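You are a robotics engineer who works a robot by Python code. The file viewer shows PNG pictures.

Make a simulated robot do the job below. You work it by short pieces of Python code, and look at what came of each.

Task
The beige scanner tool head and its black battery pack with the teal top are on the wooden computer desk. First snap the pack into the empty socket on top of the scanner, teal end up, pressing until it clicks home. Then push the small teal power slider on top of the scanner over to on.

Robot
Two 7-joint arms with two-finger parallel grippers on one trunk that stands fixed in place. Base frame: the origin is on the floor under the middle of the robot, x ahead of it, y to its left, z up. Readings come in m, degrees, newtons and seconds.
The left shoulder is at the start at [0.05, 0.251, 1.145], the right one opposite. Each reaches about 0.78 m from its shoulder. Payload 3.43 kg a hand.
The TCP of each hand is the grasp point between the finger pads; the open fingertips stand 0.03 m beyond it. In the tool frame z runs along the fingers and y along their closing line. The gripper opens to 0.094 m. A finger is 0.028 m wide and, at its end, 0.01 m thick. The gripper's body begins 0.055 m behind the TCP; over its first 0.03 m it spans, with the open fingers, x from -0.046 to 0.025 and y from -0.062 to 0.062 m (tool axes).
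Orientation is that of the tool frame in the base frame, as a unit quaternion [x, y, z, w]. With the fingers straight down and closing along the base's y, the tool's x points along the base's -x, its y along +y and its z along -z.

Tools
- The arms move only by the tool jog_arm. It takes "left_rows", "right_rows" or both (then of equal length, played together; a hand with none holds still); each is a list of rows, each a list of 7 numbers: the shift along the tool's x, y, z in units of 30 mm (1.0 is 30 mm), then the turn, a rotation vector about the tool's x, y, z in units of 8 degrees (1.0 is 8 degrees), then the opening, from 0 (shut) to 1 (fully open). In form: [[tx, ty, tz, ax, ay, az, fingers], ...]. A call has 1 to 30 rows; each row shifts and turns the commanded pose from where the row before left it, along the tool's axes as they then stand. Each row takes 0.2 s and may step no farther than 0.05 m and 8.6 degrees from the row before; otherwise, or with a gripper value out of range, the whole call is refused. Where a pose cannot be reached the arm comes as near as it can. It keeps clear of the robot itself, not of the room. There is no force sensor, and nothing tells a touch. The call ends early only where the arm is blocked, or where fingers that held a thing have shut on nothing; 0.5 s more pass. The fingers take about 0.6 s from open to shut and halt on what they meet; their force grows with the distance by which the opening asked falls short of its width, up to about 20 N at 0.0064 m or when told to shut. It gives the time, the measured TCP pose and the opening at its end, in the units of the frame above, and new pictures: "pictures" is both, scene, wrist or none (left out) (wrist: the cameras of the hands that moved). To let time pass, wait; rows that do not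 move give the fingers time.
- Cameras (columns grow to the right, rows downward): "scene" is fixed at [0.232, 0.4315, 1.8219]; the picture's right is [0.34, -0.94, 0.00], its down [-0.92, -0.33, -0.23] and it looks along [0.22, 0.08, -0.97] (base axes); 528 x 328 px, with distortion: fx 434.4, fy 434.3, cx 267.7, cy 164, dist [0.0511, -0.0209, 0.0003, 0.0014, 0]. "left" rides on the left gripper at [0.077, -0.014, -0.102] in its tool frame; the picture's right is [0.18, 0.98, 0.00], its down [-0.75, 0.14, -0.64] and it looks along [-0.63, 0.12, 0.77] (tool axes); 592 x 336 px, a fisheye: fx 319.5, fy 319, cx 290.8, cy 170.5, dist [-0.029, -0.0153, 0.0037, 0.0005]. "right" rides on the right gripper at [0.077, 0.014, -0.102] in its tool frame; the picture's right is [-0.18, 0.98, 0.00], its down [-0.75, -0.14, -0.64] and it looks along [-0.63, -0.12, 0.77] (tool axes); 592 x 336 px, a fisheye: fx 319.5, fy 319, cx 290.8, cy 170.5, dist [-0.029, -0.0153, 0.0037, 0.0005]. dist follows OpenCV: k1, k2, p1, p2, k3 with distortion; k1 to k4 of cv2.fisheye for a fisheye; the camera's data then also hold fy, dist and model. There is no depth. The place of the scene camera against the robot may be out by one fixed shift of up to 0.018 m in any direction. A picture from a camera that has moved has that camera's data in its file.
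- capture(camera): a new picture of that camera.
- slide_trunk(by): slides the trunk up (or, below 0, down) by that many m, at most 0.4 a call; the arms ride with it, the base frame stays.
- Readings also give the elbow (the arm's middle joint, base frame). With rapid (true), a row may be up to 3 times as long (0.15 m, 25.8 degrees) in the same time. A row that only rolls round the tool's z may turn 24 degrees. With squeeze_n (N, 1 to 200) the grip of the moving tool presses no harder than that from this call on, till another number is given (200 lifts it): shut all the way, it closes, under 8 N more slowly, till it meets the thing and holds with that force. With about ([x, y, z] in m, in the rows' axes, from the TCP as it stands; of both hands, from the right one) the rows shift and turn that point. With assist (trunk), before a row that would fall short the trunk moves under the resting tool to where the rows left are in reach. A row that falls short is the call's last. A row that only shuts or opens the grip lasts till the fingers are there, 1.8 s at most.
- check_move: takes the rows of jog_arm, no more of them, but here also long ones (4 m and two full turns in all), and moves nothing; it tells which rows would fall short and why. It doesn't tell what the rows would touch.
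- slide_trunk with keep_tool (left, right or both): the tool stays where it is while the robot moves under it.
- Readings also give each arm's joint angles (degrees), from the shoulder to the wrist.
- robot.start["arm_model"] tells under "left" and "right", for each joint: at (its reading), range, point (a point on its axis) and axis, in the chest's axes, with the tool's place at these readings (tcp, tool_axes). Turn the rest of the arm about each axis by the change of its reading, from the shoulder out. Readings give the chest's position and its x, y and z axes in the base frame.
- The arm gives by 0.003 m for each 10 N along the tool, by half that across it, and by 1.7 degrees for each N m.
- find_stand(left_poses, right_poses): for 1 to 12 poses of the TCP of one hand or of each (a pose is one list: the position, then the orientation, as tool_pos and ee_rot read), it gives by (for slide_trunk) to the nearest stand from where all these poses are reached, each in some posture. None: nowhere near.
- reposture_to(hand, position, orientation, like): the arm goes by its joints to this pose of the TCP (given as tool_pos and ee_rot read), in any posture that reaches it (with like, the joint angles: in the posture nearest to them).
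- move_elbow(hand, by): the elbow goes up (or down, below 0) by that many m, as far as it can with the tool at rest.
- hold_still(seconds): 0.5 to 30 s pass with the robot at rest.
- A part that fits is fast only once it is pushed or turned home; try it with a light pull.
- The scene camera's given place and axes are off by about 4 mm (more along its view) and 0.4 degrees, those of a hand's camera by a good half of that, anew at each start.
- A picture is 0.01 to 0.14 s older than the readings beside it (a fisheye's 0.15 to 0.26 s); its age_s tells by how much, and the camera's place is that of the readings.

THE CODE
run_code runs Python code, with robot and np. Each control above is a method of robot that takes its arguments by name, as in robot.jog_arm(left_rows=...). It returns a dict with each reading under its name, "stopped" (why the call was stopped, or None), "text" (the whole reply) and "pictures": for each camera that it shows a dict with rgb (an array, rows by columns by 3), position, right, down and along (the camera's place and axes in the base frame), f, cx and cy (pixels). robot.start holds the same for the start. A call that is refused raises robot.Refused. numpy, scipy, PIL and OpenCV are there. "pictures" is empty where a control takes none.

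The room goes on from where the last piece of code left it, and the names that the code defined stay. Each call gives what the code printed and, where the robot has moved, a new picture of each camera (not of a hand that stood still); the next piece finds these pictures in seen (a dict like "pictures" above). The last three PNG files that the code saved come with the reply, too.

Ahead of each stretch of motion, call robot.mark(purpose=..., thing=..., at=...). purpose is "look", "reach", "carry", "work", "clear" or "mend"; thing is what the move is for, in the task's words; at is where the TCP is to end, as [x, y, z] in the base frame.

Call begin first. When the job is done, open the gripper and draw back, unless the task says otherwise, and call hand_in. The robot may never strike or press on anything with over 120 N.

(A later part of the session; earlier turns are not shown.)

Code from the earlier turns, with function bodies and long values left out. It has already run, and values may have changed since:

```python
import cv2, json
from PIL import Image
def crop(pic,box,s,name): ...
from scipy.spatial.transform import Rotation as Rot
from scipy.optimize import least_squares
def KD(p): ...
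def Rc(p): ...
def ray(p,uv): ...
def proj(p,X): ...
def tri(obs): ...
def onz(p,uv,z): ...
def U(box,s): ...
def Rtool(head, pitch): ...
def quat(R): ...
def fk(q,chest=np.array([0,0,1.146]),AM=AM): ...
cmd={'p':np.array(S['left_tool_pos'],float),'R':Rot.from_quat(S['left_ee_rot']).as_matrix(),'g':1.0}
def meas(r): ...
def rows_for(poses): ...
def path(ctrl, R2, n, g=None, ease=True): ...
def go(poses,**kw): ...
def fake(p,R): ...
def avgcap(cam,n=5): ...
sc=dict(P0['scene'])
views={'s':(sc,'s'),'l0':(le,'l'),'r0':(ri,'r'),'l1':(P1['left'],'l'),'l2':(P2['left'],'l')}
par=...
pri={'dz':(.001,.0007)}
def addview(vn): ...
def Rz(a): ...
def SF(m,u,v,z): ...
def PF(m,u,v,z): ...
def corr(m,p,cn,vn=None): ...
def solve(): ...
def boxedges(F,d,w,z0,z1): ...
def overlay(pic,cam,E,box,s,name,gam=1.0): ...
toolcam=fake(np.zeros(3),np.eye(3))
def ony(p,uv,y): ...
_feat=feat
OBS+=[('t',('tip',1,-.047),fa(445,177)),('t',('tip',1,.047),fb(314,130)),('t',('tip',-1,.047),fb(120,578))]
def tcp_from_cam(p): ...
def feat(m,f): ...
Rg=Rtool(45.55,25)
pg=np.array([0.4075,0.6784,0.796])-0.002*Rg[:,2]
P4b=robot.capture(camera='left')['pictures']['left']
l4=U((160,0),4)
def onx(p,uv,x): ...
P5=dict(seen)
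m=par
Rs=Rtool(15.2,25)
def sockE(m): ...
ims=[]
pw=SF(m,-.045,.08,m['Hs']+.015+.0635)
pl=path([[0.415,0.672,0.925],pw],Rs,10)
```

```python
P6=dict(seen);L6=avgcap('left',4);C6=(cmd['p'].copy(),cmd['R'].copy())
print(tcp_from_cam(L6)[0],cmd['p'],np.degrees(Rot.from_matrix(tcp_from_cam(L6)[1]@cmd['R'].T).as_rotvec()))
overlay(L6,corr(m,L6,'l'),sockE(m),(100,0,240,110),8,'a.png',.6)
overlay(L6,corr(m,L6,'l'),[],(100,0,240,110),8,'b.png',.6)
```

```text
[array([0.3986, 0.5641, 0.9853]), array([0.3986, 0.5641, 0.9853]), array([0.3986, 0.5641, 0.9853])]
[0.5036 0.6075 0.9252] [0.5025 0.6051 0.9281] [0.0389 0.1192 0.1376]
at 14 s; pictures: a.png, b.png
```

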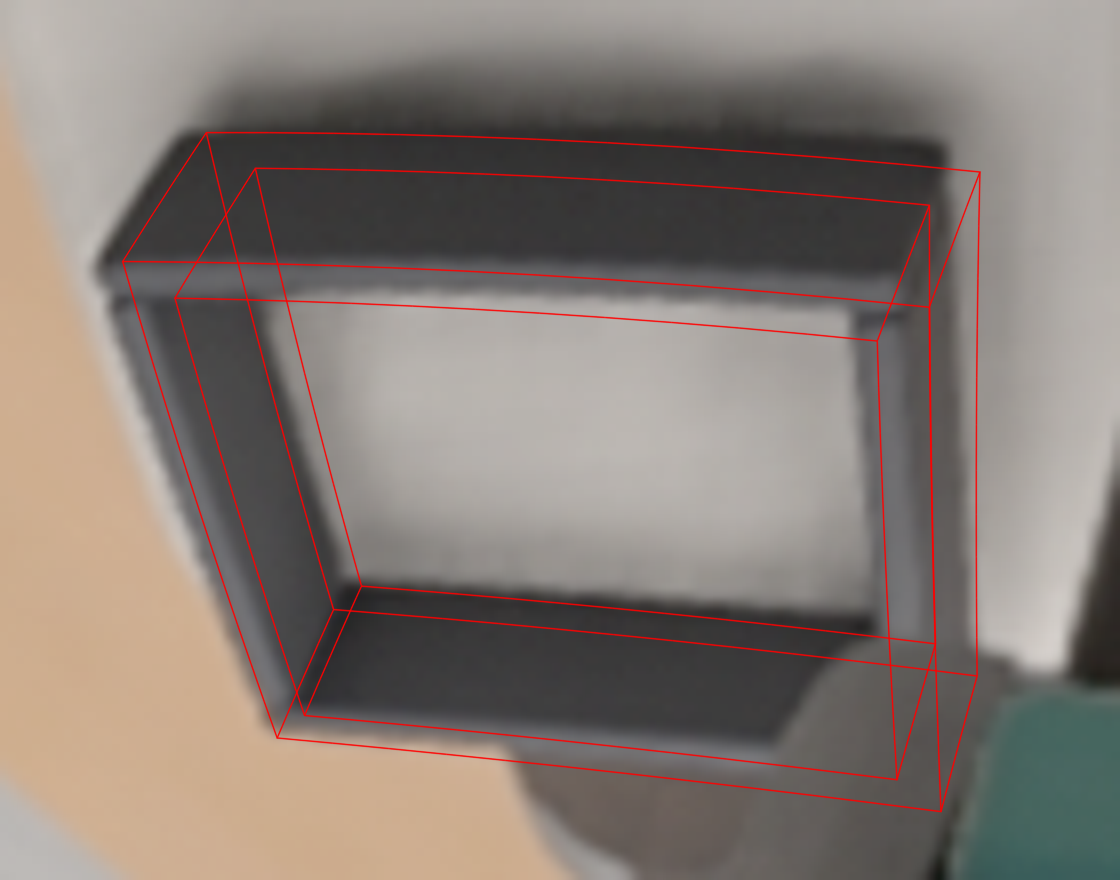

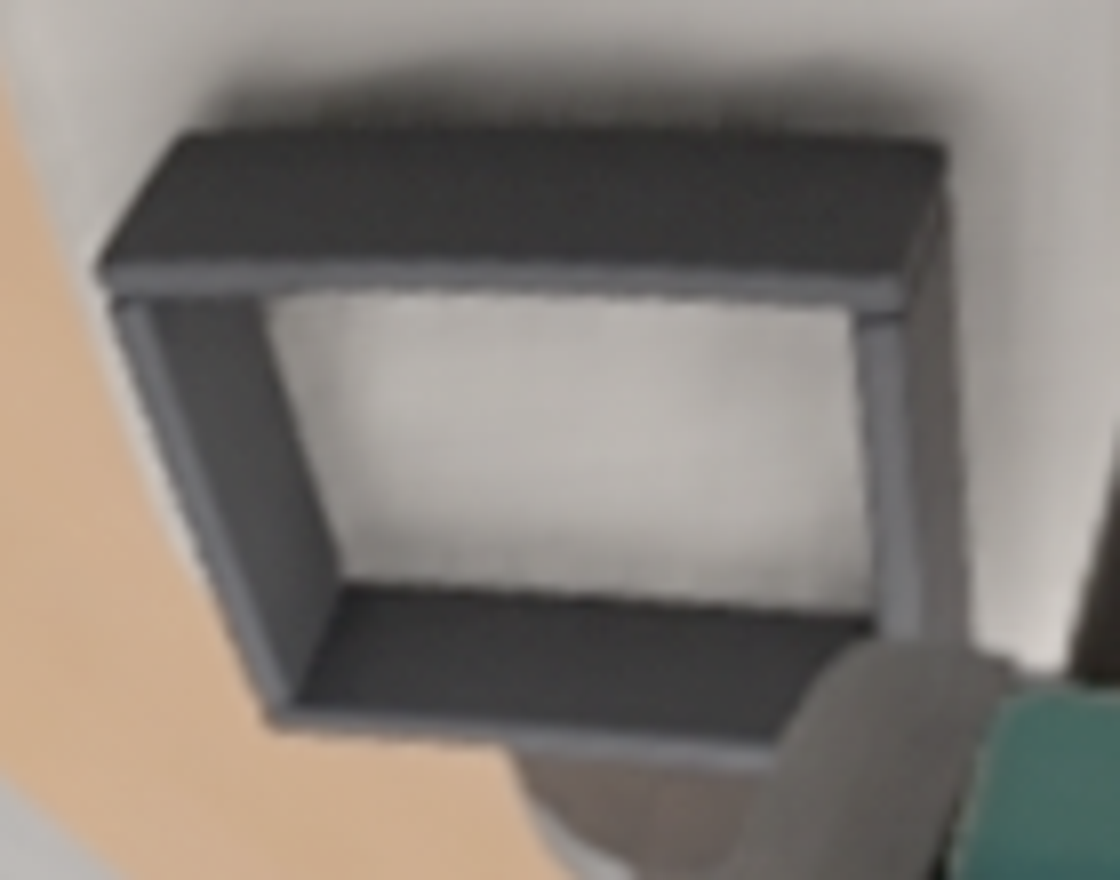

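```python
from scipy.ndimage import map_coordinates,gaussian_filter1d
l6=U((100,0),8);views['l6']=(L6,'l');addview('l6')
views['l4']=(P4b,'l');addview('l4')
for vn in views:
    for i in range(3):
        if f'v{vn}{i}' in pri:pri[f'v{vn}{i}']=(0,.001)
tv=dict(toolcam);tv['rgb']=L6['rgb'];views['t']=(tv,'l')
pri['cl2']=(0,.004);pri['ty']=(.047,.001)
par.update(dvc=0.,hx=0.,hy=0.,hz=0.,ha=0.,hb=0.,hc=0.,ct=.009)
pri.update(ha=(0,.01),hb=(0,.01),hc=(0,.01),hy=(0,.0007),ct=(.009,.003))
R25=Rtool(0,25)
def HF(m,u,v,z): # held pack -> tool frame ; h* = offset of the top centre from TCP in the upright heading frame
    return R25.T@(np.array([m['hx'],m['hy'],m['hz']])+Rot.from_rotvec([m['ha'],m['hb'],m['hc']]).apply([u,v,z-m['H']]))
def feat(m,f):
    k=f[0]
    if k=='tip':return np.array([f[1]*m['ta'],np.sign(f[2])*m['ty'],m['tz']])
    if k=='dot':return SF(m,m['du'],m['dvc']+m['dv']*(-1 if f[1]=='A' else 1),m['dz'])
    if k in('cap','bot','capb','mid','hcap','hbot','hcapb','hmid'):
        F=HF if k[0]=='h' else PF;k=k.lstrip('h')
        if k[:3]=='cap':return F(m,f[1]*m['cd']/2,f[2]*m['cw']/2,m['H']-(m['ct'] if k=='capb' else 0))
        return F(m,f[1]*m['bd']/2,f[2]*m['bw']/2,0 if k=='bot' else .048)
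    return _feat(m,f)
OBS+=[('l6',('so_b',-1,-1),l6(183,132)),('l6',('so_b',-1,1),l6(948,146)),('l6',('so_t',-1,-1),l6(94,266)),('l6',('so_t',1,-1),l6(268,727)),('l6',('si_b',1,-1),l6(346,582)),('l6',('si_t',-1,1),l6(850,310))]
OBS+=[(vn,(pre_+k,s1,s2),l4(*uv)) for vn,pre_ in(('t','h'),('l4','')) for k,s1,s2,uv in[('bot',-1,-1,(385,0)),('bot',-1,1,(840,93)),('cap',1,-1,(247,699)),('cap',1,1,(738,772)),('capb',-1,-1,(255,340)),('capb',-1,1,(925,458))]]
EDG=[]
def solve(wc=1.0):
    keys=list(par)
    def res(x):
        m=dict(zip(keys,x));cs={vn:corr(m,p,cn,vn) for vn,(p,cn) in views.items()};RR={vn:Rc(c_) for vn,c_ in cs.items()}
        o=[(proj(cs[vn],feat(m,f))[0]-uv)/({'free':1.5,'dot':.5,'led':.5,'sl':.5,'tip':.5}.get(f[0],wc)) for vn,f,uv in OBS]
        for vn,fa_,fb_,dirs in EDG:
            c_=cs[vn];n=np.cross(feat(m,fa_)-c_['position'],feat(m,fb_)-c_['position']);n/=np.linalg.norm(n)
            o.append(dirs@(RR[vn].T@n)*c_['f']/(.3*np.sqrt(len(dirs)/2.5)))
        return np.r_[np.concatenate(o),[(m[k]-mu)/s for k,(mu,s) in pri.items()],((m['cw']-m['bw'])-(m['cd']-m['bd']))/.001]
    s=least_squares(res,[par[k] for k in keys],x_scale=.01,loss='soft_l1',f_scale=2,max_nfev=25)
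    global COV;COV=(keys,np.linalg.inv(s.jac.T@s.jac))
    sd=np.sqrt(np.diag(COV[1]));par.update(zip(keys,s.x))
    print({k:f'{v:.4f}±{e:.4f}' for k,v,e in zip(keys,s.x,sd) if k[0]!='v' or k[:3] in('vl6','vl4')});print('cost',s.cost,len(s.fun),np.degrees([par['syaw'],par['pyaw']]))
solve(.7)
def findedge(vn,f1,f2,t0=.12,t1=.88,n=10,w=2.0):
    p,cn=views[vn];c_=corr(par,p,cn,vn);A,B=feat(par,f1),feat(par,f2);img=p['rgb'].astype(float);out=[]
    for t in np.linspace(t0,t1,n):
        q=proj(c_,[A+(B-A)*t,A+(B-A)*(t+.01)]);d=q[1]-q[0];d/=np.linalg.norm(d);nn=np.array([-d[1],d[0]])
        s=np.arange(-w-2,w+2.01,.1);prof=0
        for k in(-1,0,1):
            xy=q[0]+k*d+s[:,None]*nn
            prof=prof+np.array([map_coordinates(img[...,ch],[xy[:,1],xy[:,0]],order=1,mode='nearest') for ch in range(3)])
        g=np.linalg.norm(gaussian_filter1d(prof,5,axis=1,order=1),axis=0);g[abs(s)>w]=0;i=g.argmax()
        uv=q[0]+s[i]*nn
        if abs(s[i])<w-.15 and uv[1]>1.5:out.append(uv)
    if len(out)>3:
        EDG.append((vn,f1,f2,np.array([Rc(p).T@ray(p,uv)[1] for uv in out])))
def E(vn,k1,s1,k2,s2,**kw):findedge(vn,(k1,)+s1,(k2,)+s2,**kw)
NR,NL,FR,FL=(-1,-1),(-1,1),(1,-1),(1,1)
def alledges():
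    EDG.clear()
    E('l6','so_b',NR,'so_b',NL);E('l6','si_t',NR,'si_t',NL,t0=.25);E('l6','si_b',FR,'si_b',FL,t1=.8);E('l6','so_t',FR,'so_t',FL,t0=.05,t1=.33)
    E('l6','so_t',NR,'so_t',FR);E('l6','si_b',NR,'si_b',FR,t0=.35);E('l6','si_t',NL,'si_t',FL,t1=.55);E('l6','so_b',NL,'so_b',FL,t1=.8);E('l6','so_b',NR,'so_t',NR,n=5);E('l6','so_t',NR,'so_t',NL,w=1.5)
    for vn,h in(('t','h'),('l4',''),('l3',''),('l2','')):
        E(vn,h+'bot',NR,h+'bot',NL);E(vn,h+'bot',NR,h+'mid',NR);E(vn,h+'bot',NL,h+'mid',NL);E(vn,h+'cap',FR,h+'cap',FL);E(vn,h+'capb',NR,h+'capb',NL);E(vn,h+'cap',NL,h+'cap',FL)
        if vn!='l2':E(vn,h+'cap',NR,h+'cap',FR,t0=.12 if vn=='l3' else .55)
    for s1,s2 in((NR,NL),(NL,FL),(FL,FR),(FR,NR)):E('s','cap',s1,'cap',s2,w=1.2)
    E('s','so_b',NR,'so_b',NL,w=1.2);E('s','si_t',NR,'si_t',NL,w=1.2);E('s','si_b',FR,'si_b',FL,w=1.2);E('s','so_t',NR,'so_t',FR,w=1);E('s','so_t',NL,'so_t',FL,w=1)
    E('l2','so_b',NR,'so_b',NL,t0=.35);E('l2','si_t',NR,'si_t',NL,t0=.35);E('l2','si_b',FR,'si_b',FL,t0=.2);E('l2','so_t',NL,'so_t',FL,t1=.6);E('l2','si_t',NL,'si_t',FL,t1=.5,w=1.5)
alledges();solve(1.5);alledges();solve(1.5)
m=par
def heldE(m):return boxedges(lambda u,v,z:HF(m,u,v,z),m['cd'],m['cw'],m['H']-m['ct'],m['H'])+boxedges(lambda u,v,z:HF(m,u,v,z),m['bd'],m['bw'],0,m['H']-m['ct'])
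overlay(L6,corr(m,L6,'l','l6'),sockE(m),(100,0,240,110),7,'a.png',.6)
overlay(L6,corr(m,toolcam,'l'),heldE(m),(200,0,410,200),4,'b.png',.6)
```

```text
{'sx': '0.5696±0.0019', 'sy': '0.5399±0.0011', 'sz': '0.8316±0.0020', 'syaw': '0.3018±0.0053', 'W': '0.0665±0.0007', 'D': '0.0604±0.0007', 'T': '0.0033±0.0004', 'Hs': '0.0165±0.0005', 'px': '0.4095±0.0013', 'py': '0.6785±0.0015', 'pz': '0.7336±0.0022', 'pyaw': '0.7914±0.0040', 'cw': '0.0583±0.0005', 'cd': '0.0524±0.0006', 'H': '0.0648±0.0008', 'bw': '0.0532±0.0005', 'bd': '0.0470±0.0009', 'du': '-0.1244±0.0009', 'dv': '0.0099±0.0002', 'dz': '0.0008±0.0006', 'lu': '-0.0524±0.0010', 'lv': '-0.0212±0.0006', 'ls': '0.0140±0.0002', 'slu': '-0.0736±0.0013', 'slv': '0.0120±0.0006', 'slh': '0.0085±0.0013', 'fx': '0.5235±0.0047', 'fy': '0.1162±0.0021', 'fz': '0.7222±0.0075', 'cs0': '0.0064±0.0045', 'cs1': '0.0052±0.0049', 'cs2': '0.0039±0.0047', 'cs3': '-0.0031±0.0046', 'cs4': '0.0013±0.0043', 'cs5': '-0.0053±0.0037', 'cl0': '-0.0021±0.0004', 'cl1': '-0.0003±0.0010', 'cl2': '0.0049±0.0018', 'cl3': '0.0009±0.0022', 'cl4': '-0.0039±0.0021', 'cl5': '0.0008±0.0018', 'cr0': '0.0017±0.0019', 'cr1': '0.0027±0.0019', 'cr2': '-0.0006±0.0016', 'cr3': '-0.0021±0.0029', 'cr4': '0.0027±0.0027', 'cr5': '0.0034±0.0029', 'ta': '0.0138±0.0002', 'tz': '0.0292±0.0015', 'ty': '0.0482±0.0006', 'vl60': '0.0008±0.0008', 'vl61': '0.0010±0.0008', 'vl62': '0.0000±0.0009', 'vl63': '-0.0004±0.0015', 'vl64': '0.0004±0.0015', 'vl65': '-0.0002±0.0015', 'vl40': '0.0012±0.0007', 'vl41': '-0.0005±0.0007', 'vl42': '0.0005±0.0008', 'vl43': '0.0002±0.0015', 'vl44': '0.0005±0.0015', 'vl45': '-0.0004±0.0014', 'dvc': '0.0055±0.0007', 'hx': '-0.0001±0.0018', 'hy': '-0.0007±0.0003', 'hz': '0.0007±0.0015', 'ha': '0.0020±0.0044', 'hb': '-0.0006±0.0058', 'hc': '-0.0049±0.0052',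 'ct': '0.0096±0.0004'}
cost 27.073213091658626 250 [17.2913 45.3425]
{'sx': '0.5697±0.0019', 'sy': '0.5399±0.0011', 'sz': '0.8310±0.0020', 'syaw': '0.3038±0.0043', 'W': '0.0672±0.0005', 'D': '0.0610±0.0005', 'T': '0.0037±0.0001', 'Hs': '0.0168±0.0002', 'px': '0.4100±0.0013', 'py': '0.6792±0.0014', 'pz': '0.7311±0.0021', 'pyaw': '0.7847±0.0035', 'cw': '0.0589±0.0004', 'cd': '0.0523±0.0004', 'H': '0.0667±0.0006', 'bw': '0.0546±0.0004', 'bd': '0.0461±0.0007', 'du': '-0.1243±0.0008', 'dv': '0.0100±0.0002', 'dz': '0.0005±0.0006', 'lu': '-0.0520±0.0010', 'lv': '-0.0208±0.0005', 'ls': '0.0141±0.0002', 'slu': '-0.0733±0.0012', 'slv': '0.0124±0.0005', 'slh': '0.0081±0.0013', 'fx': '0.5247±0.0048', 'fy': '0.1159±0.0021', 'fz': '0.7193±0.0075', 'cs0': '0.0059±0.0045', 'cs1': '0.0052±0.0047', 'cs2': '0.0048±0.0045', 'cs3': '-0.0028±0.0045', 'cs4': '0.0016±0.0043', 'cs5': '-0.0069±0.0035', 'cl0': '-0.0023±0.0003', 'cl1': '0.0001±0.0010', 'cl2': '0.0046±0.0018', 'cl3': '0.0025±0.0020', 'cl4': '-0.0030±0.0020', 'cl5': '0.0025±0.0017', 'cr0': '0.0013±0.0018', 'cr1': '0.0026±0.0019', 'cr2': '-0.0006±0.0016', 'cr3': '-0.0025±0.0030', 'cr4': '0.0027±0.0027', 'cr5': '0.0031±0.0029', 'ta': '0.0139±0.0002', 'tz': '0.0291±0.0015', 'ty': '0.0482±0.0006', 'vl60': '0.0012±0.0008', 'vl61': '0.0012±0.0008', 'vl62': '-0.0006±0.0009', 'vl63': '-0.0010±0.0015', 'vl64': '0.0003±0.0015', 'vl65': '-0.0002±0.0014', 'vl40': '0.0011±0.0007', 'vl41': '-0.0011±0.0007', 'vl42': '0.0007±0.0007', 'vl43': '-0.0006±0.0014', 'vl44': '0.0008±0.0015', 'vl45': '-0.0013±0.0015', 'dvc': '0.0061±0.0006', 'hx': '0.0008±0.0017', 'hy': '-0.0006±0.0003', 'hz': '0.0006±0.0015', 'ha': '0.0043±0.0035', 'hb': '0.0025±0.0026', 'hc': '-0.0113±0.0046', 'ct': '0.0103±0.0003'}
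cost 73.88650568912516 732 [17.4045 44.9601]
{'sx': '0.5696±0.0019', 'sy': '0.5399±0.0011', 'sz': '0.8312±0.0020', 'syaw': '0.3030±0.0043', 'W': '0.0671±0.0005', 'D': '0.0610±0.0005', 'T': '0.0037±0.0001', 'Hs': '0.0169±0.0002', 'px': '0.4101±0.0013', 'py': '0.6793±0.0014', 'pz': '0.7311±0.0021', 'pyaw': '0.7846±0.0035', 'cw': '0.0589±0.0004', 'cd': '0.0523±0.0004', 'H': '0.0667±0.0006', 'bw': '0.0546±0.0004', 'bd': '0.0460±0.0007', 'du': '-0.1242±0.0008', 'dv': '0.0100±0.0002', 'dz': '0.0005±0.0006', 'lu': '-0.0520±0.0010', 'lv': '-0.0209±0.0005', 'ls': '0.0141±0.0002', 'slu': '-0.0733±0.0012', 'slv': '0.0123±0.0005', 'slh': '0.0081±0.0013', 'fx': '0.5246±0.0047', 'fy': '0.1160±0.0021', 'fz': '0.7196±0.0075', 'cs0': '0.0059±0.0045', 'cs1': '0.0050±0.0048', 'cs2': '0.0049±0.0045', 'cs3': '-0.0029±0.0045', 'cs4': '0.0016±0.0043', 'cs5': '-0.0067±0.0035', 'cl0': '-0.0023±0.0003', 'cl1': '0.0000±0.0010', 'cl2': '0.0047±0.0018', 'cl3': '0.0021±0.0020', 'cl4': '-0.0030±0.0020', 'cl5': '0.0024±0.0017', 'cr0': '0.0014±0.0018', 'cr1': '0.0027±0.0019', 'cr2': '-0.0006±0.0016', 'cr3': '-0.0025±0.0030', 'cr4': '0.0027±0.0027', 'cr5': '0.0031±0.0029', 'ta': '0.0139±0.0002', 'tz': '0.0291±0.0015', 'ty': '0.0482±0.0006', 'vl60': '0.0012±0.0008', 'vl61': '0.0012±0.0008', 'vl62': '-0.0006±0.0009', 'vl63': '-0.0011±0.0015', 'vl64': '0.0003±0.0015', 'vl65': '-0.0004±0.0015', 'vl40': '0.0011±0.0007', 'vl41': '-0.0011±0.0007', 'vl42': '0.0007±0.0007', 'vl43': '-0.0006±0.0014', 'vl44': '0.0008±0.0015', 'vl45': '-0.0013±0.0015', 'dvc': '0.0060±0.0006', 'hx': '0.0009±0.0017', 'hy': '-0.0006±0.0003', 'hz': '0.0006±0.0015', 'ha': '0.0041±0.0035', 'hb': '0.0027±0.0026', 'hc': '-0.0117±0.0047', 'ct': '0.0103±0.0003'}
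cost 79.41845951035894 734 [17.3632 44.9553]
at 14 s; pictures: a.png, b.png
```

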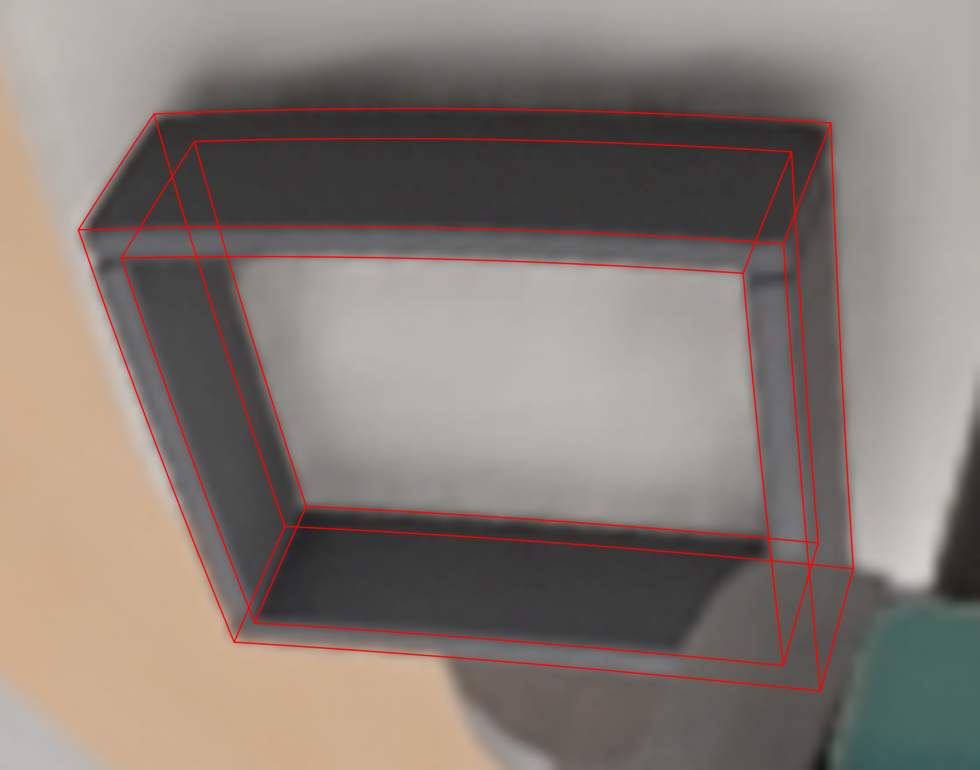

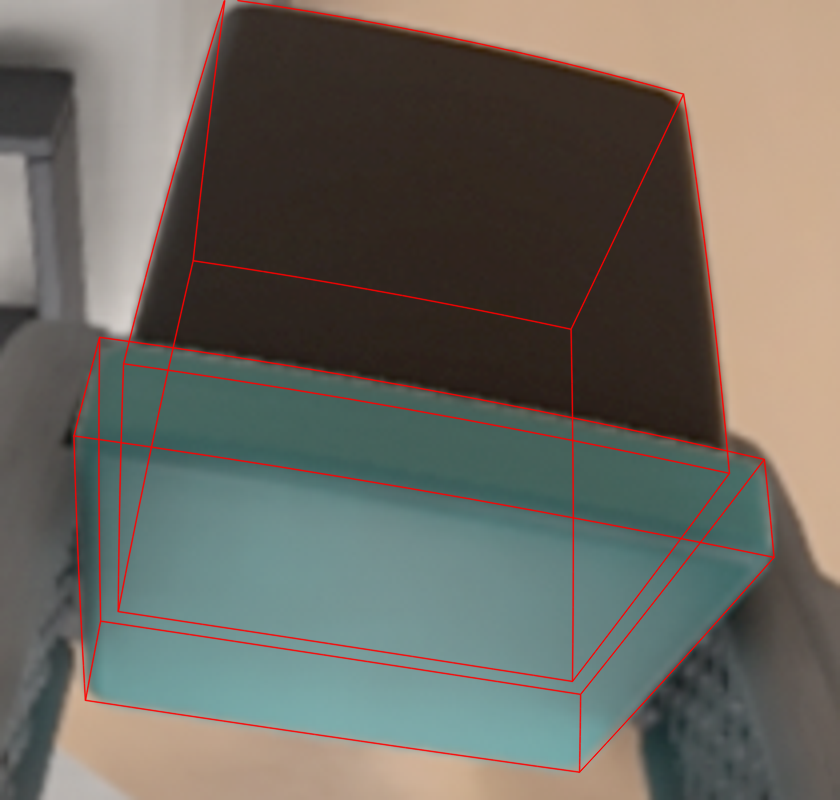

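```python
Rs=Rtool(17.7,25);ph=np.array([0.5682,0.5396,0.9205])
robot.mark(purpose='carry',thing='battery pack',at=[0.5682,0.5396,0.898])
pl=path([[0.56,0.547,0.932],ph],Rs,7)
print(robot.check_move(left_rows=rows_for(pl+[(ph-[0,0,.035],Rs,0.)]))['text'])
r=go(pl,pictures='none')
```

```text
every row is in reach
stopped None t 15.8 pos [0.5688 0.5414 0.9198] err mm [ 0.6  1.8 -0.7] rot err [ 0.1154  0.1239 -0.2285] w 0.0641 q [77.8, 59.2, -56.8, 63.8, -113.7, 83.3, -163.0] elbow [0.2158, 0.4954, 1.0138] chest [0.0, 0.0005, 1.0361]
at 16 s; pictures: scene, left
```

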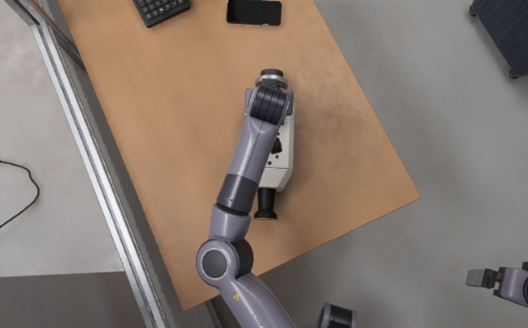

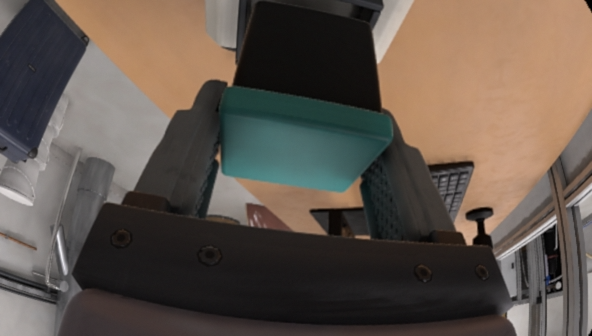

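```python
L7=avgcap('left',4);print(tcp_from_cam(L7)[0])
cam7=corr(m,fake(np.array([0.5687,0.5402,0.9198]),Rs),'l')
overlay(L7,cam7,sockE(m)[:24],(215,0,405,80),7,'a.png',.55)
overlay(L7,cam7,[],(215,0,405,80),7,'b.png',.55)
R7=robot.capture(camera='right')['pictures']['right'];crop(R7,(520,60,592,240),6,'c.png')
```

```text
[array([0.4664, 0.4938, 0.9796]), array([0.4664, 0.4938, 0.9796]), array([0.4664, 0.4938, 0.9796])]
[0.5698 0.541  0.9195]
at 16 s; pictures: a.png, b.png, c.png
```

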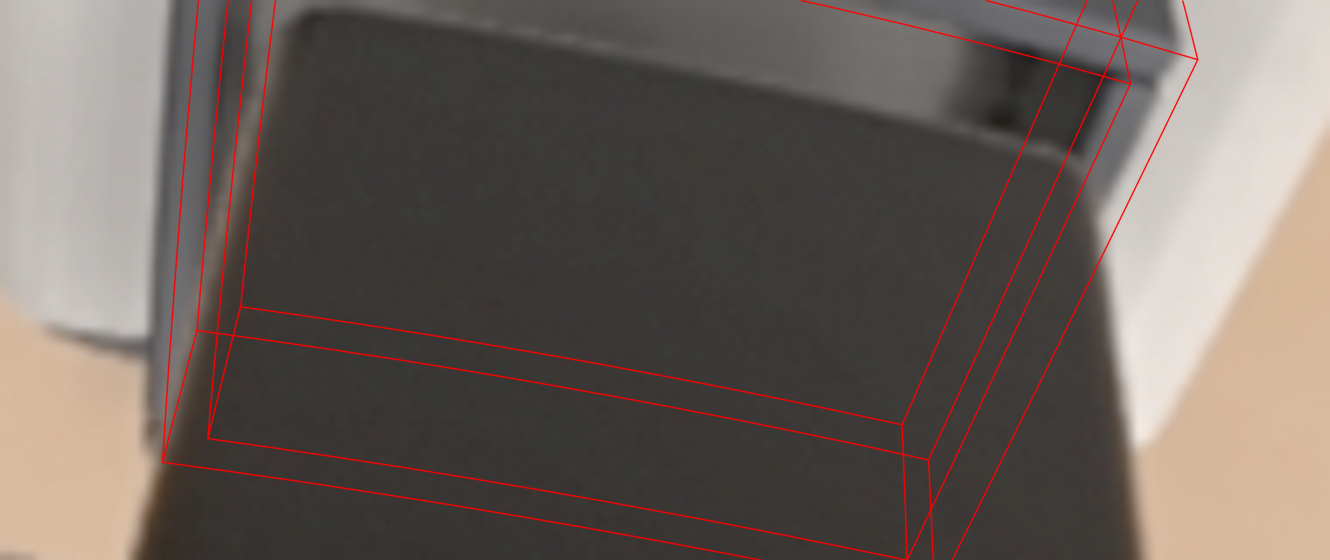

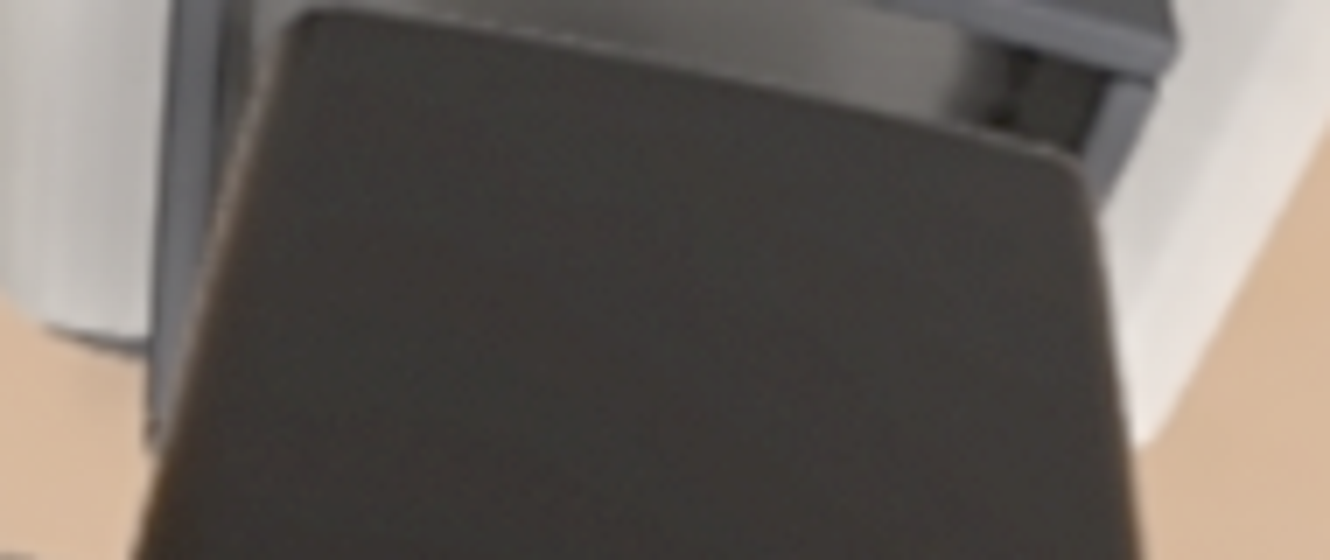

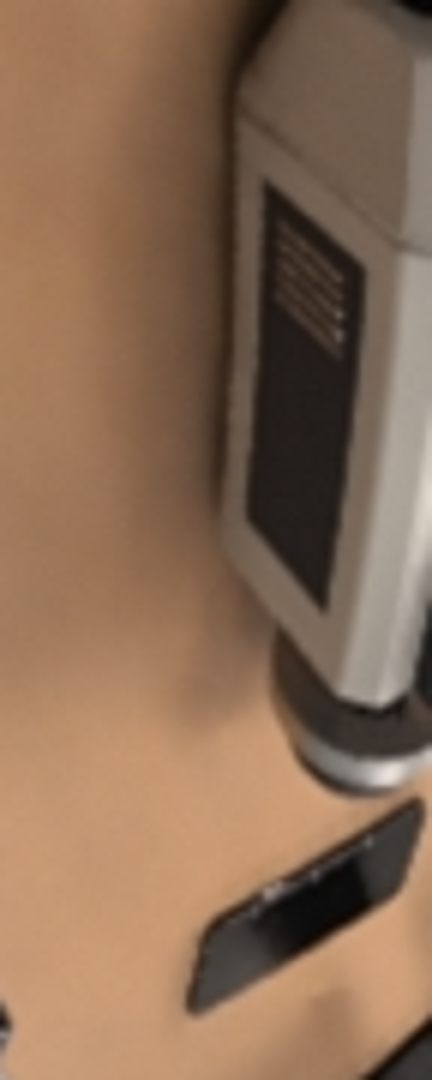

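```python
uh=Rz(m['syaw'])[:,0];vh=Rz(m['syaw'])[:,1]
pc=ph-.0008*uh-.0013*vh
def atz(p,z):return np.array([p[0],p[1],z])
r=go(path([atz(pc,.9195),atz(pc,.916),atz(pc,.905)],Rs,5),pictures='none')
```

```text
stopped None t 17.2 pos [0.5678 0.5395 0.9064] err mm [-0.0244  1.3795  1.4   ] rot err [ 0.0147 -0.1182 -0.15  ] w 0.0641 q [75.8, 59.8, -57.0, 65.0, -113.5, 81.5, -162.0] elbow [0.2115, 0.4996, 1.0089] chest [-0.0002, 0.0003, 1.0362]
at 17 s; pictures: scene, left
```

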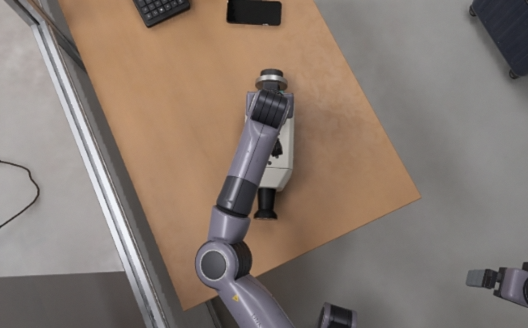

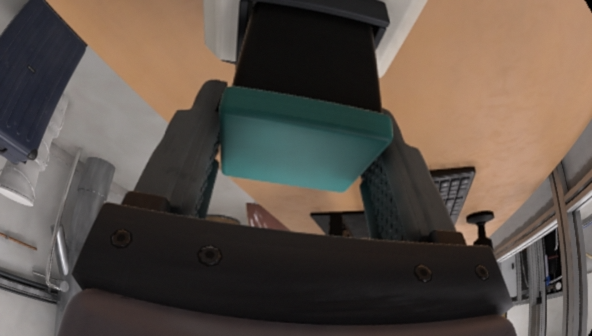

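```python
def look(name='a.png',p=None,n=3):
    L=avgcap('left',n);t_,R_=tcp_from_cam(L);print('cam tcp',t_)
    c_=corr(m,fake(t_ if p is None else np.array(p),Rs),'l')
    overlay(L,c_,sockE(m)[:24],(215,0,405,80),7,'a.png',.55);A=np.array(Image.open('a.png'))
    overlay(L,c_,[],(215,0,405,80),7,'a.png',.55);Image.fromarray(np.vstack([A,np.array(Image.open('a.png'))])).save('a.png')
    return L
L8=look(p=[0.5686,0.5402,0.906])
```

```text
[array([0.465 , 0.493 , 0.9653]), array([0.465 , 0.493 , 0.9653]), array([0.465 , 0.493 , 0.9653])]
cam tcp [0.5686 0.5402 0.9055]
at 17 s; pictures: a.png
```

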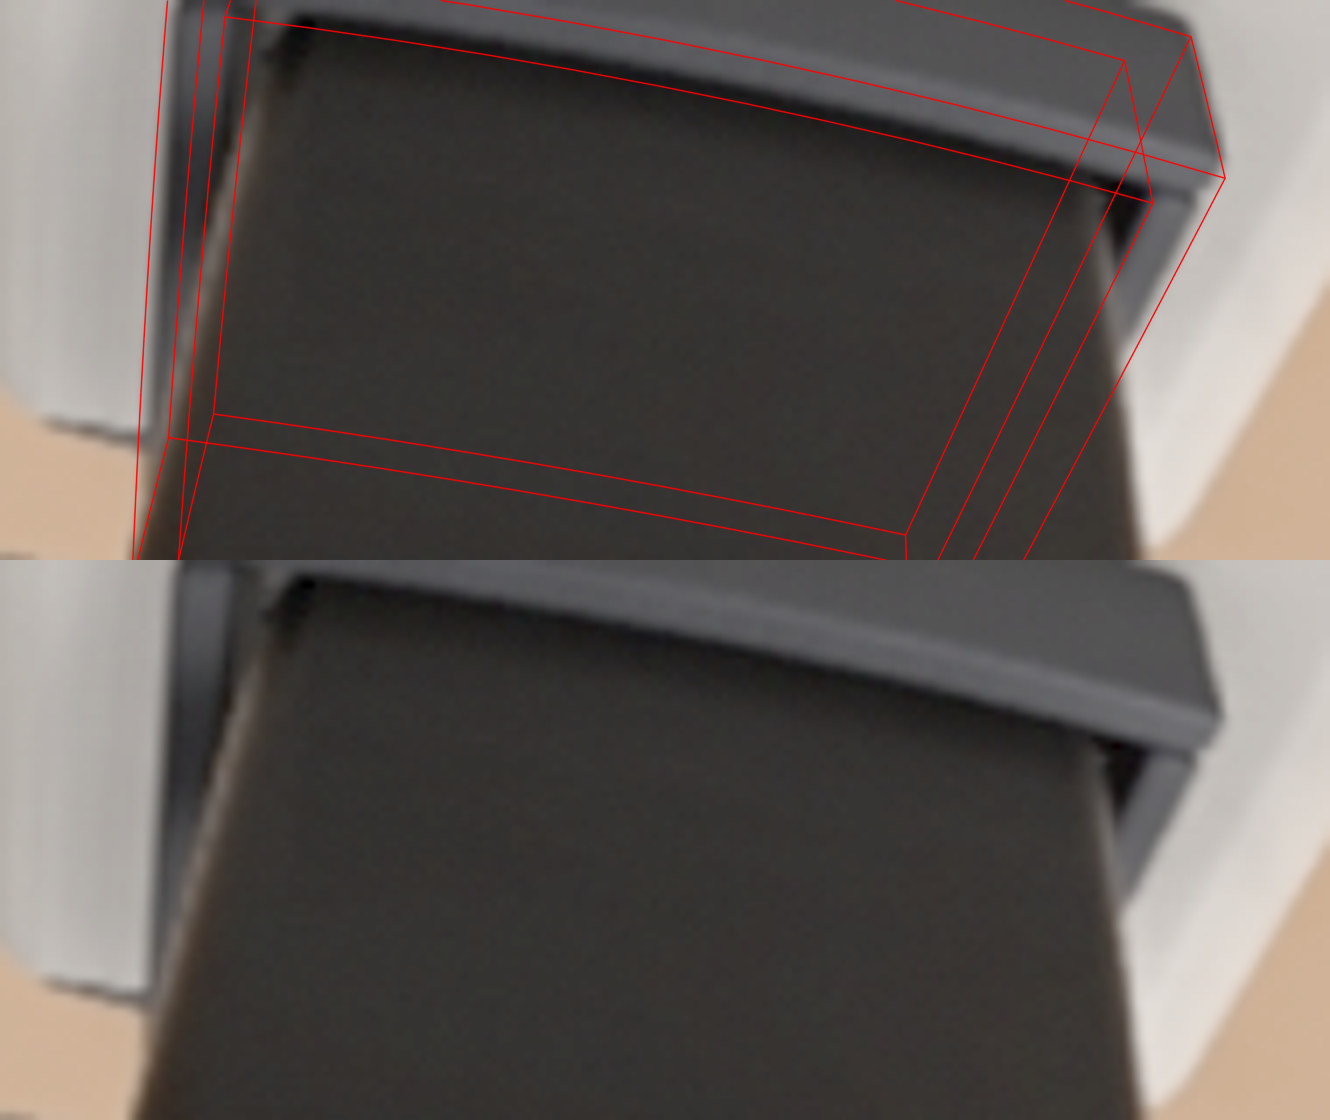

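```python
robot.mark(purpose='work',thing='battery pack',at=atz(pc,.897).tolist())
r=go(path([atz(pc,.897),atz(pc+.001*uh,.891)],Rs,6),pictures='none')
L9=look()
```

```text
stopped None t 18.8 pos [0.5689 0.5387 0.8977] err mm [0.1212 0.2811 6.7   ] rot err [ 0.0358 -0.2534 -0.1368] w 0.0641 q [74.6, 60.1, -57.1, 65.2, -113.4, 80.2, -161.7] elbow [0.2101, 0.502, 1.002] chest [-0.0008, -0.0012, 1.0354]
[array([0.4637, 0.4918, 0.9576]), array([0.4637, 0.4918, 0.9576]), array([0.4637, 0.4918, 0.9576])]
cam tcp [0.5673 0.5394 0.8982]
at 19 s; pictures: scene, left, a.png
```

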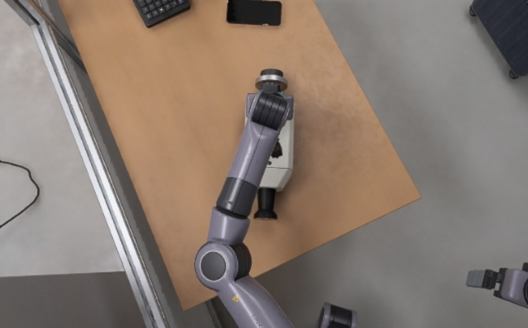

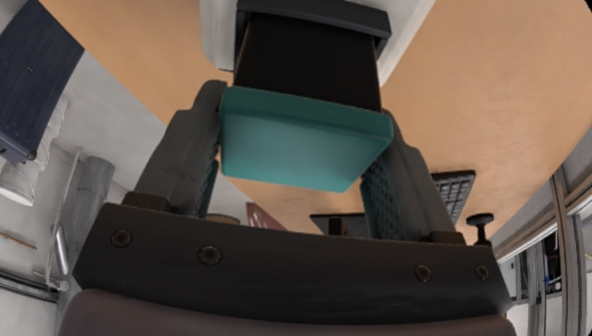

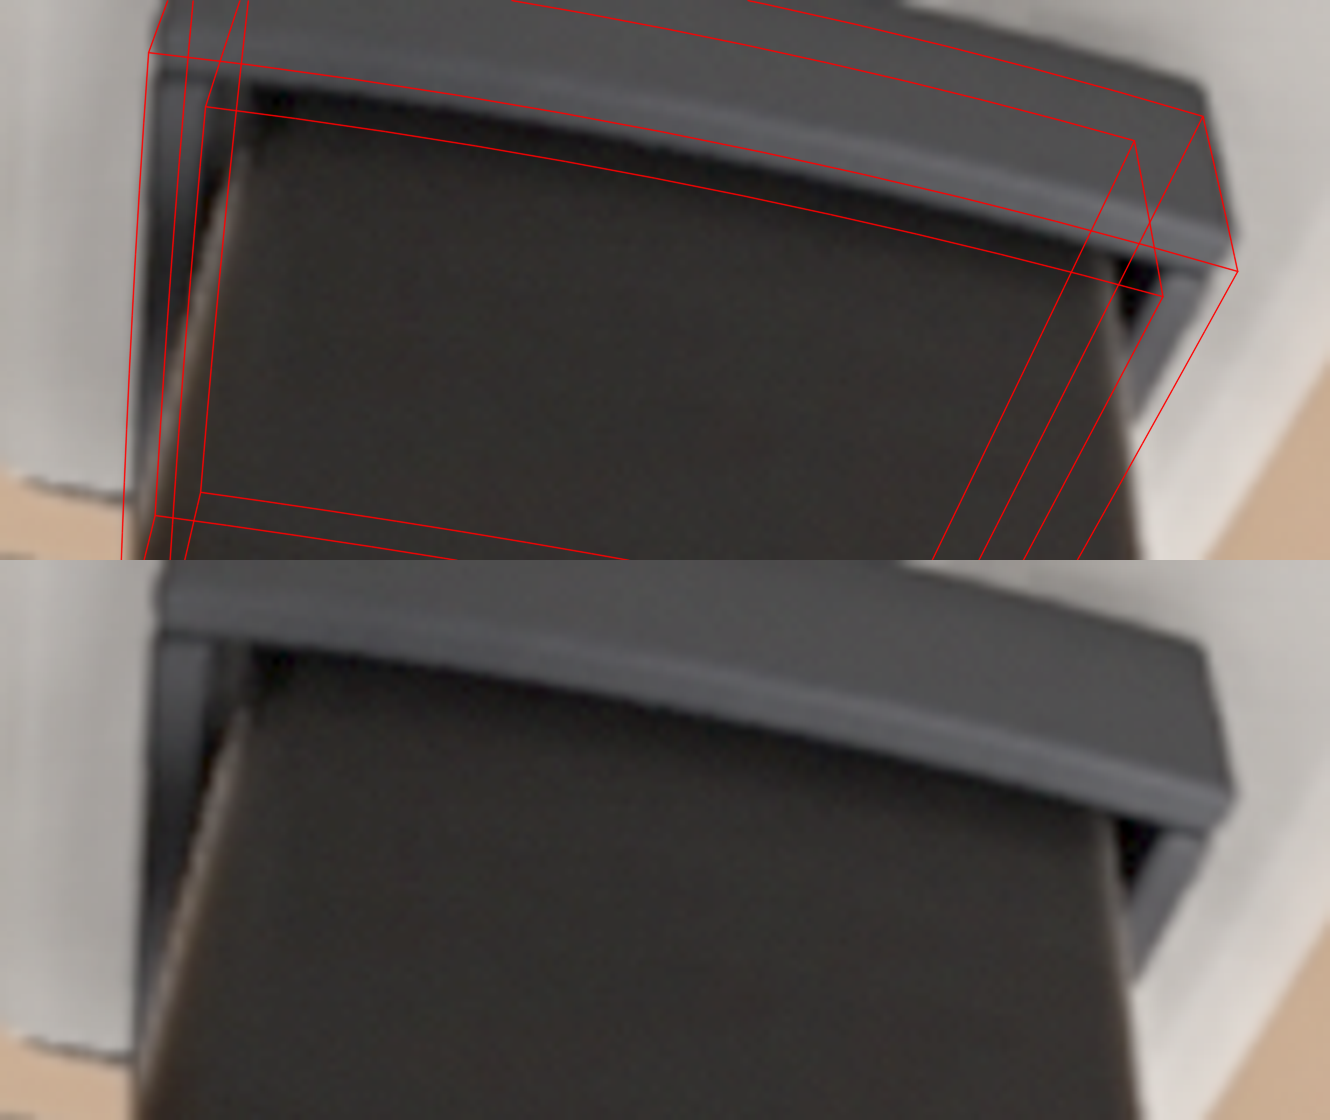

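```python
r=go(path([atz(pc+.0014*uh,.887)],Rs,3),pictures='none')
L10=look()
def shift(A,B,box):
    ga=cv2.cvtColor(A['rgb'],cv2.COLOR_RGB2GRAY).astype(np.float32);gb=cv2.cvtColor(B['rgb'],cv2.COLOR_RGB2GRAY).astype(np.float32)
    x0,y0,x1,y1=box;s=8;M=12
    T=cv2.resize(ga[y0:y1,x0:x1],None,fx=s,fy=s,interpolation=cv2.INTER_CUBIC)
    gb=cv2.copyMakeBorder(gb,M,M,M,M,cv2.BORDER_REPLICATE)
    I=cv2.resize(gb[y0:y1+2*M,x0:x1+2*M],None,fx=s,fy=s,interpolation=cv2.INTER_CUBIC)
    _,mx,_,loc=cv2.minMaxLoc(cv2.matchTemplate(I,T,cv2.TM_CCOEFF_NORMED));return (loc[0]/s-M,loc[1]/s-M,round(mx,3))
def cmp(A,B):print('socket',shift(A,B,(378,8,398,44)),'cap',shift(A,B,(325,175,358,198)),'capnear',shift(A,B,(360,104,392,122)),'keyboard',shift(A,B,(450,165,485,195)))
cmp(L9,L10);cmp(L9,L8);cmp(L9,L7)
```

```text
stopped None t 19.6 pos [0.5688 0.5388 0.8973] err mm [-0.3606  0.2617 10.3   ] rot err [ 0.053  -0.3639 -0.1405] w 0.0641 q [74.4, 60.1, -57.1, 65.2, -113.3, 79.9, -161.8] elbow [0.2101, 0.502, 1.002] chest [-0.0012, -0.0016, 1.0355]
[array([0.4636, 0.4919, 0.9571]), array([0.4636, 0.4919, 0.9571]), array([0.4636, 0.4919, 0.9571])]
cam tcp [0.5673 0.5395 0.8978]
socket (1.0, 4.0, 0.996) cap (-0.125, 0.0, 0.997) capnear (0.0, 0.0, 0.999) keyboard (0.375, 2.375, 0.997)
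socket (-2.125, -10.125, 0.988) cap (0.375, -0.375, 0.996) capnear (0.0, 0.0, 0.999) keyboard (-0.125, -3.375, 0.992)
socket (-12.0, 12.0, 0.692) cap (0.5, -0.375, 0.992) capnear (0.0, 0.0, 0.999) keyboard (-1.375, -8.75, 0.992)
at 20 s; pictures: scene, a.png
```

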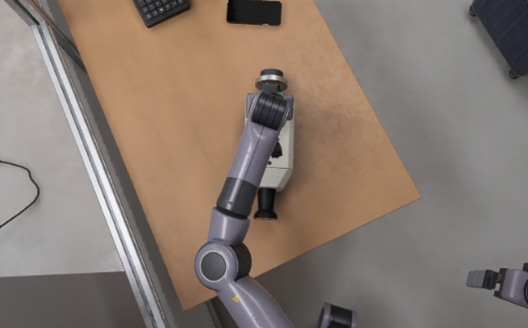

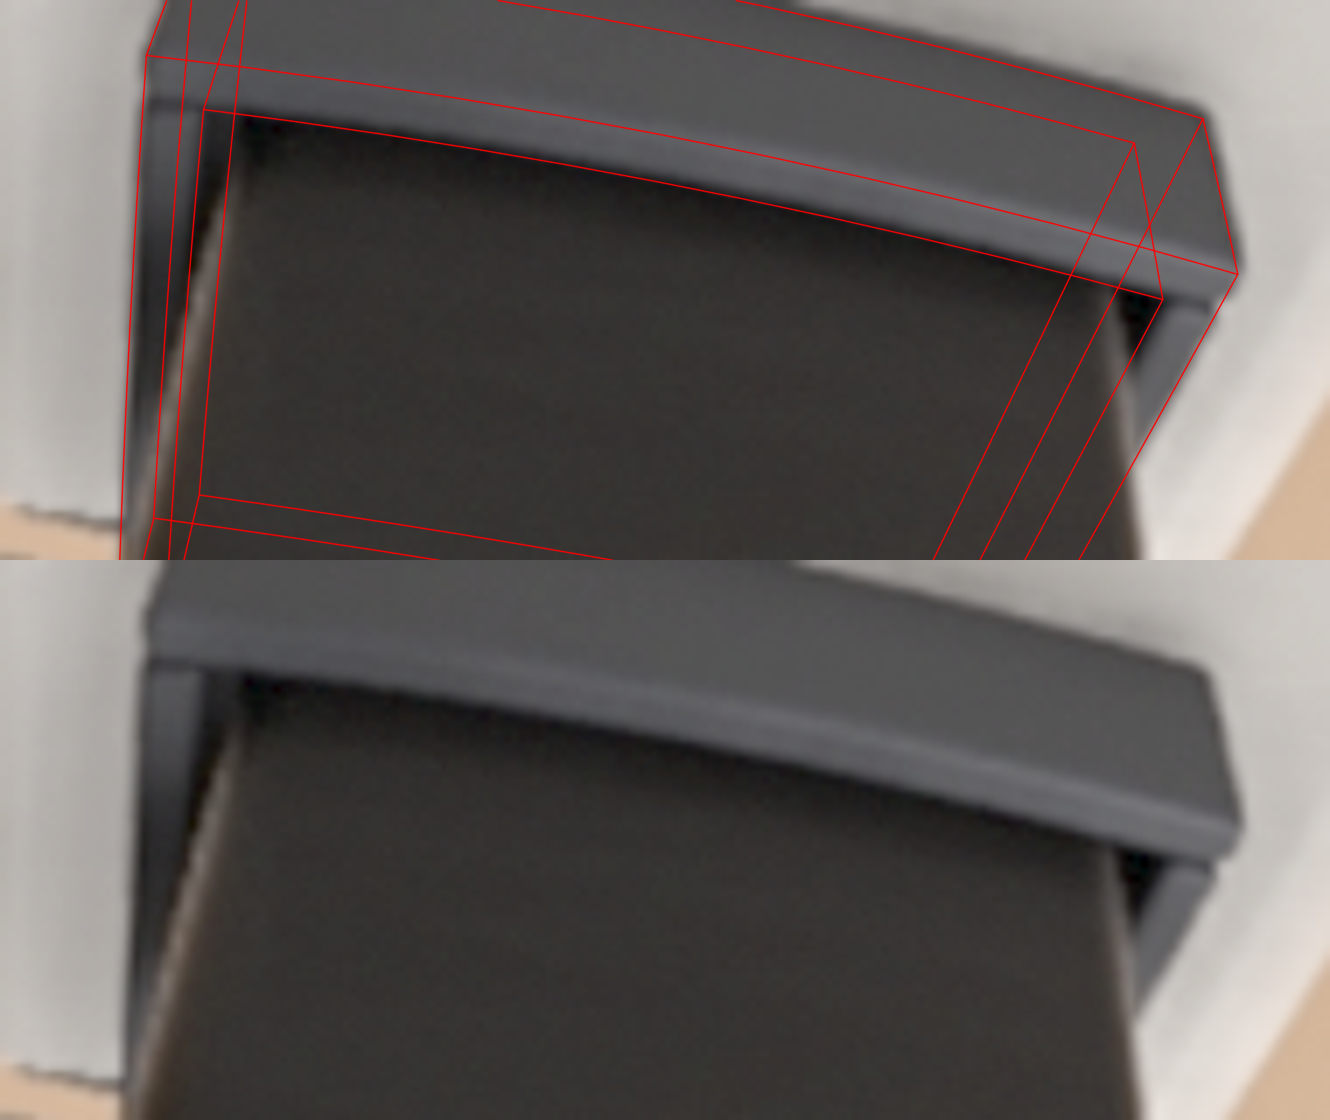

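```python
for nm,bx in dict(bin=(55,15,95,65),bin2=(10,135,50,175),lamp=(462,205,500,235),window=(500,190,570,250),phone=(440,165,485,200),deskedge=(530,20,580,80),scanfar=(200,50,232,82)).items():
    print(nm,shift(L9,L10,bx),shift(L8,L9,bx))
Image.fromarray(np.vstack([L9['rgb'],L10['rgb']])).resize((1184,1344),Image.BICUBIC).save('a.png')
S10=seen['scene'];print('nose',shift(sc,S10,(252,195,284,225)),'tail',shift(sc,S10,(255,64,290,84)))
```

```text
bin (-0.75, 2.25, 1.0) (-3.0, 4.0, 0.997)
bin2 (0.0, 0.875, 0.997) (-0.75, 0.5, 0.995)
lamp (0.25, 2.0, 0.996) (-0.125, 2.0, 0.994)
window (0.25, 2.0, 0.992) (-0.25, 2.25, 0.981)
phone (0.375, 2.375, 0.995) (0.125, 3.25, 0.988)
deskedge (1.375, 2.5, 0.948) (2.625, 5.0, 0.929)
scanfar (-0.75, 0.375, 0.699) (-0.625, 0.375, 0.744)
nose (0.25, 0.125, 0.967) tail (-0.125, 0.0, 0.983)
at 20 s; pictures: a.png
```

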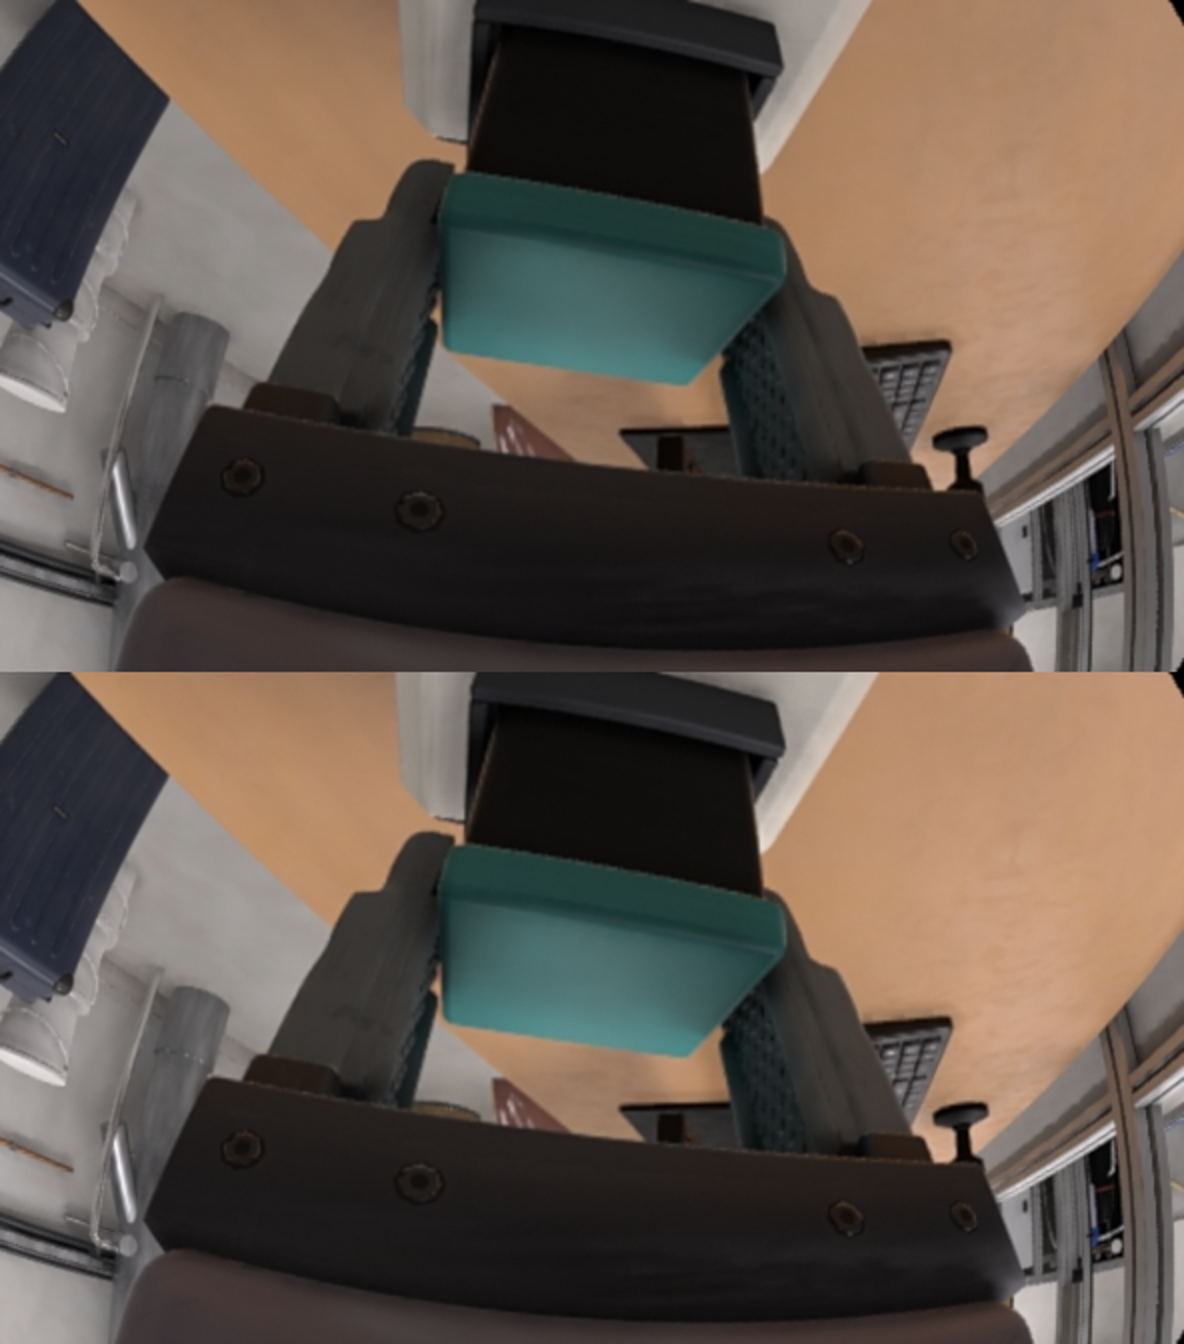

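```python
robot.mark(purpose='work',thing='battery pack',at=atz(pc,.9015).tolist())
r=go(path([atz(pc,.9015)],Rs,4),pictures='none')
L11=look();cmp(L10,L11);cmp(L9,L11);cmp(L8,L11)
```

```text
stopped None t 20.6 pos [0.5694 0.5389 0.8973] err mm [ 1.5756  0.7795 -4.2   ] rot err [-0.0442  0.099  -0.0319] w 0.0641 q [74.9, 60.0, -57.2, 65.2, -113.3, 80.7, -161.7] elbow [0.2121, 0.4998, 1.003] chest [0.0006, -0.0002, 1.0373]
[array([0.4648, 0.492 , 0.9589]), array([0.4648, 0.492 , 0.9589]), array([0.4648, 0.492 , 0.9589])]
cam tcp [0.568  0.5395 0.8988]
socket (0.125, -0.25, 0.999) cap (-0.125, 0.0, 0.997) capnear (0.0, 0.0, 0.999) keyboard (0.0, 1.25, 0.997)
socket (1.125, 3.75, 0.997) cap (-0.25, 0.0, 0.991) capnear (0.0, 0.0, 0.999) keyboard (0.375, 3.625, 0.995)
socket (3.375, 12.0, 0.961) cap (-0.625, 0.375, 0.984) capnear (0.0, 0.0, 0.999) keyboard (0.625, 6.875, 0.992)
at 21 s; pictures: scene, a.png
```

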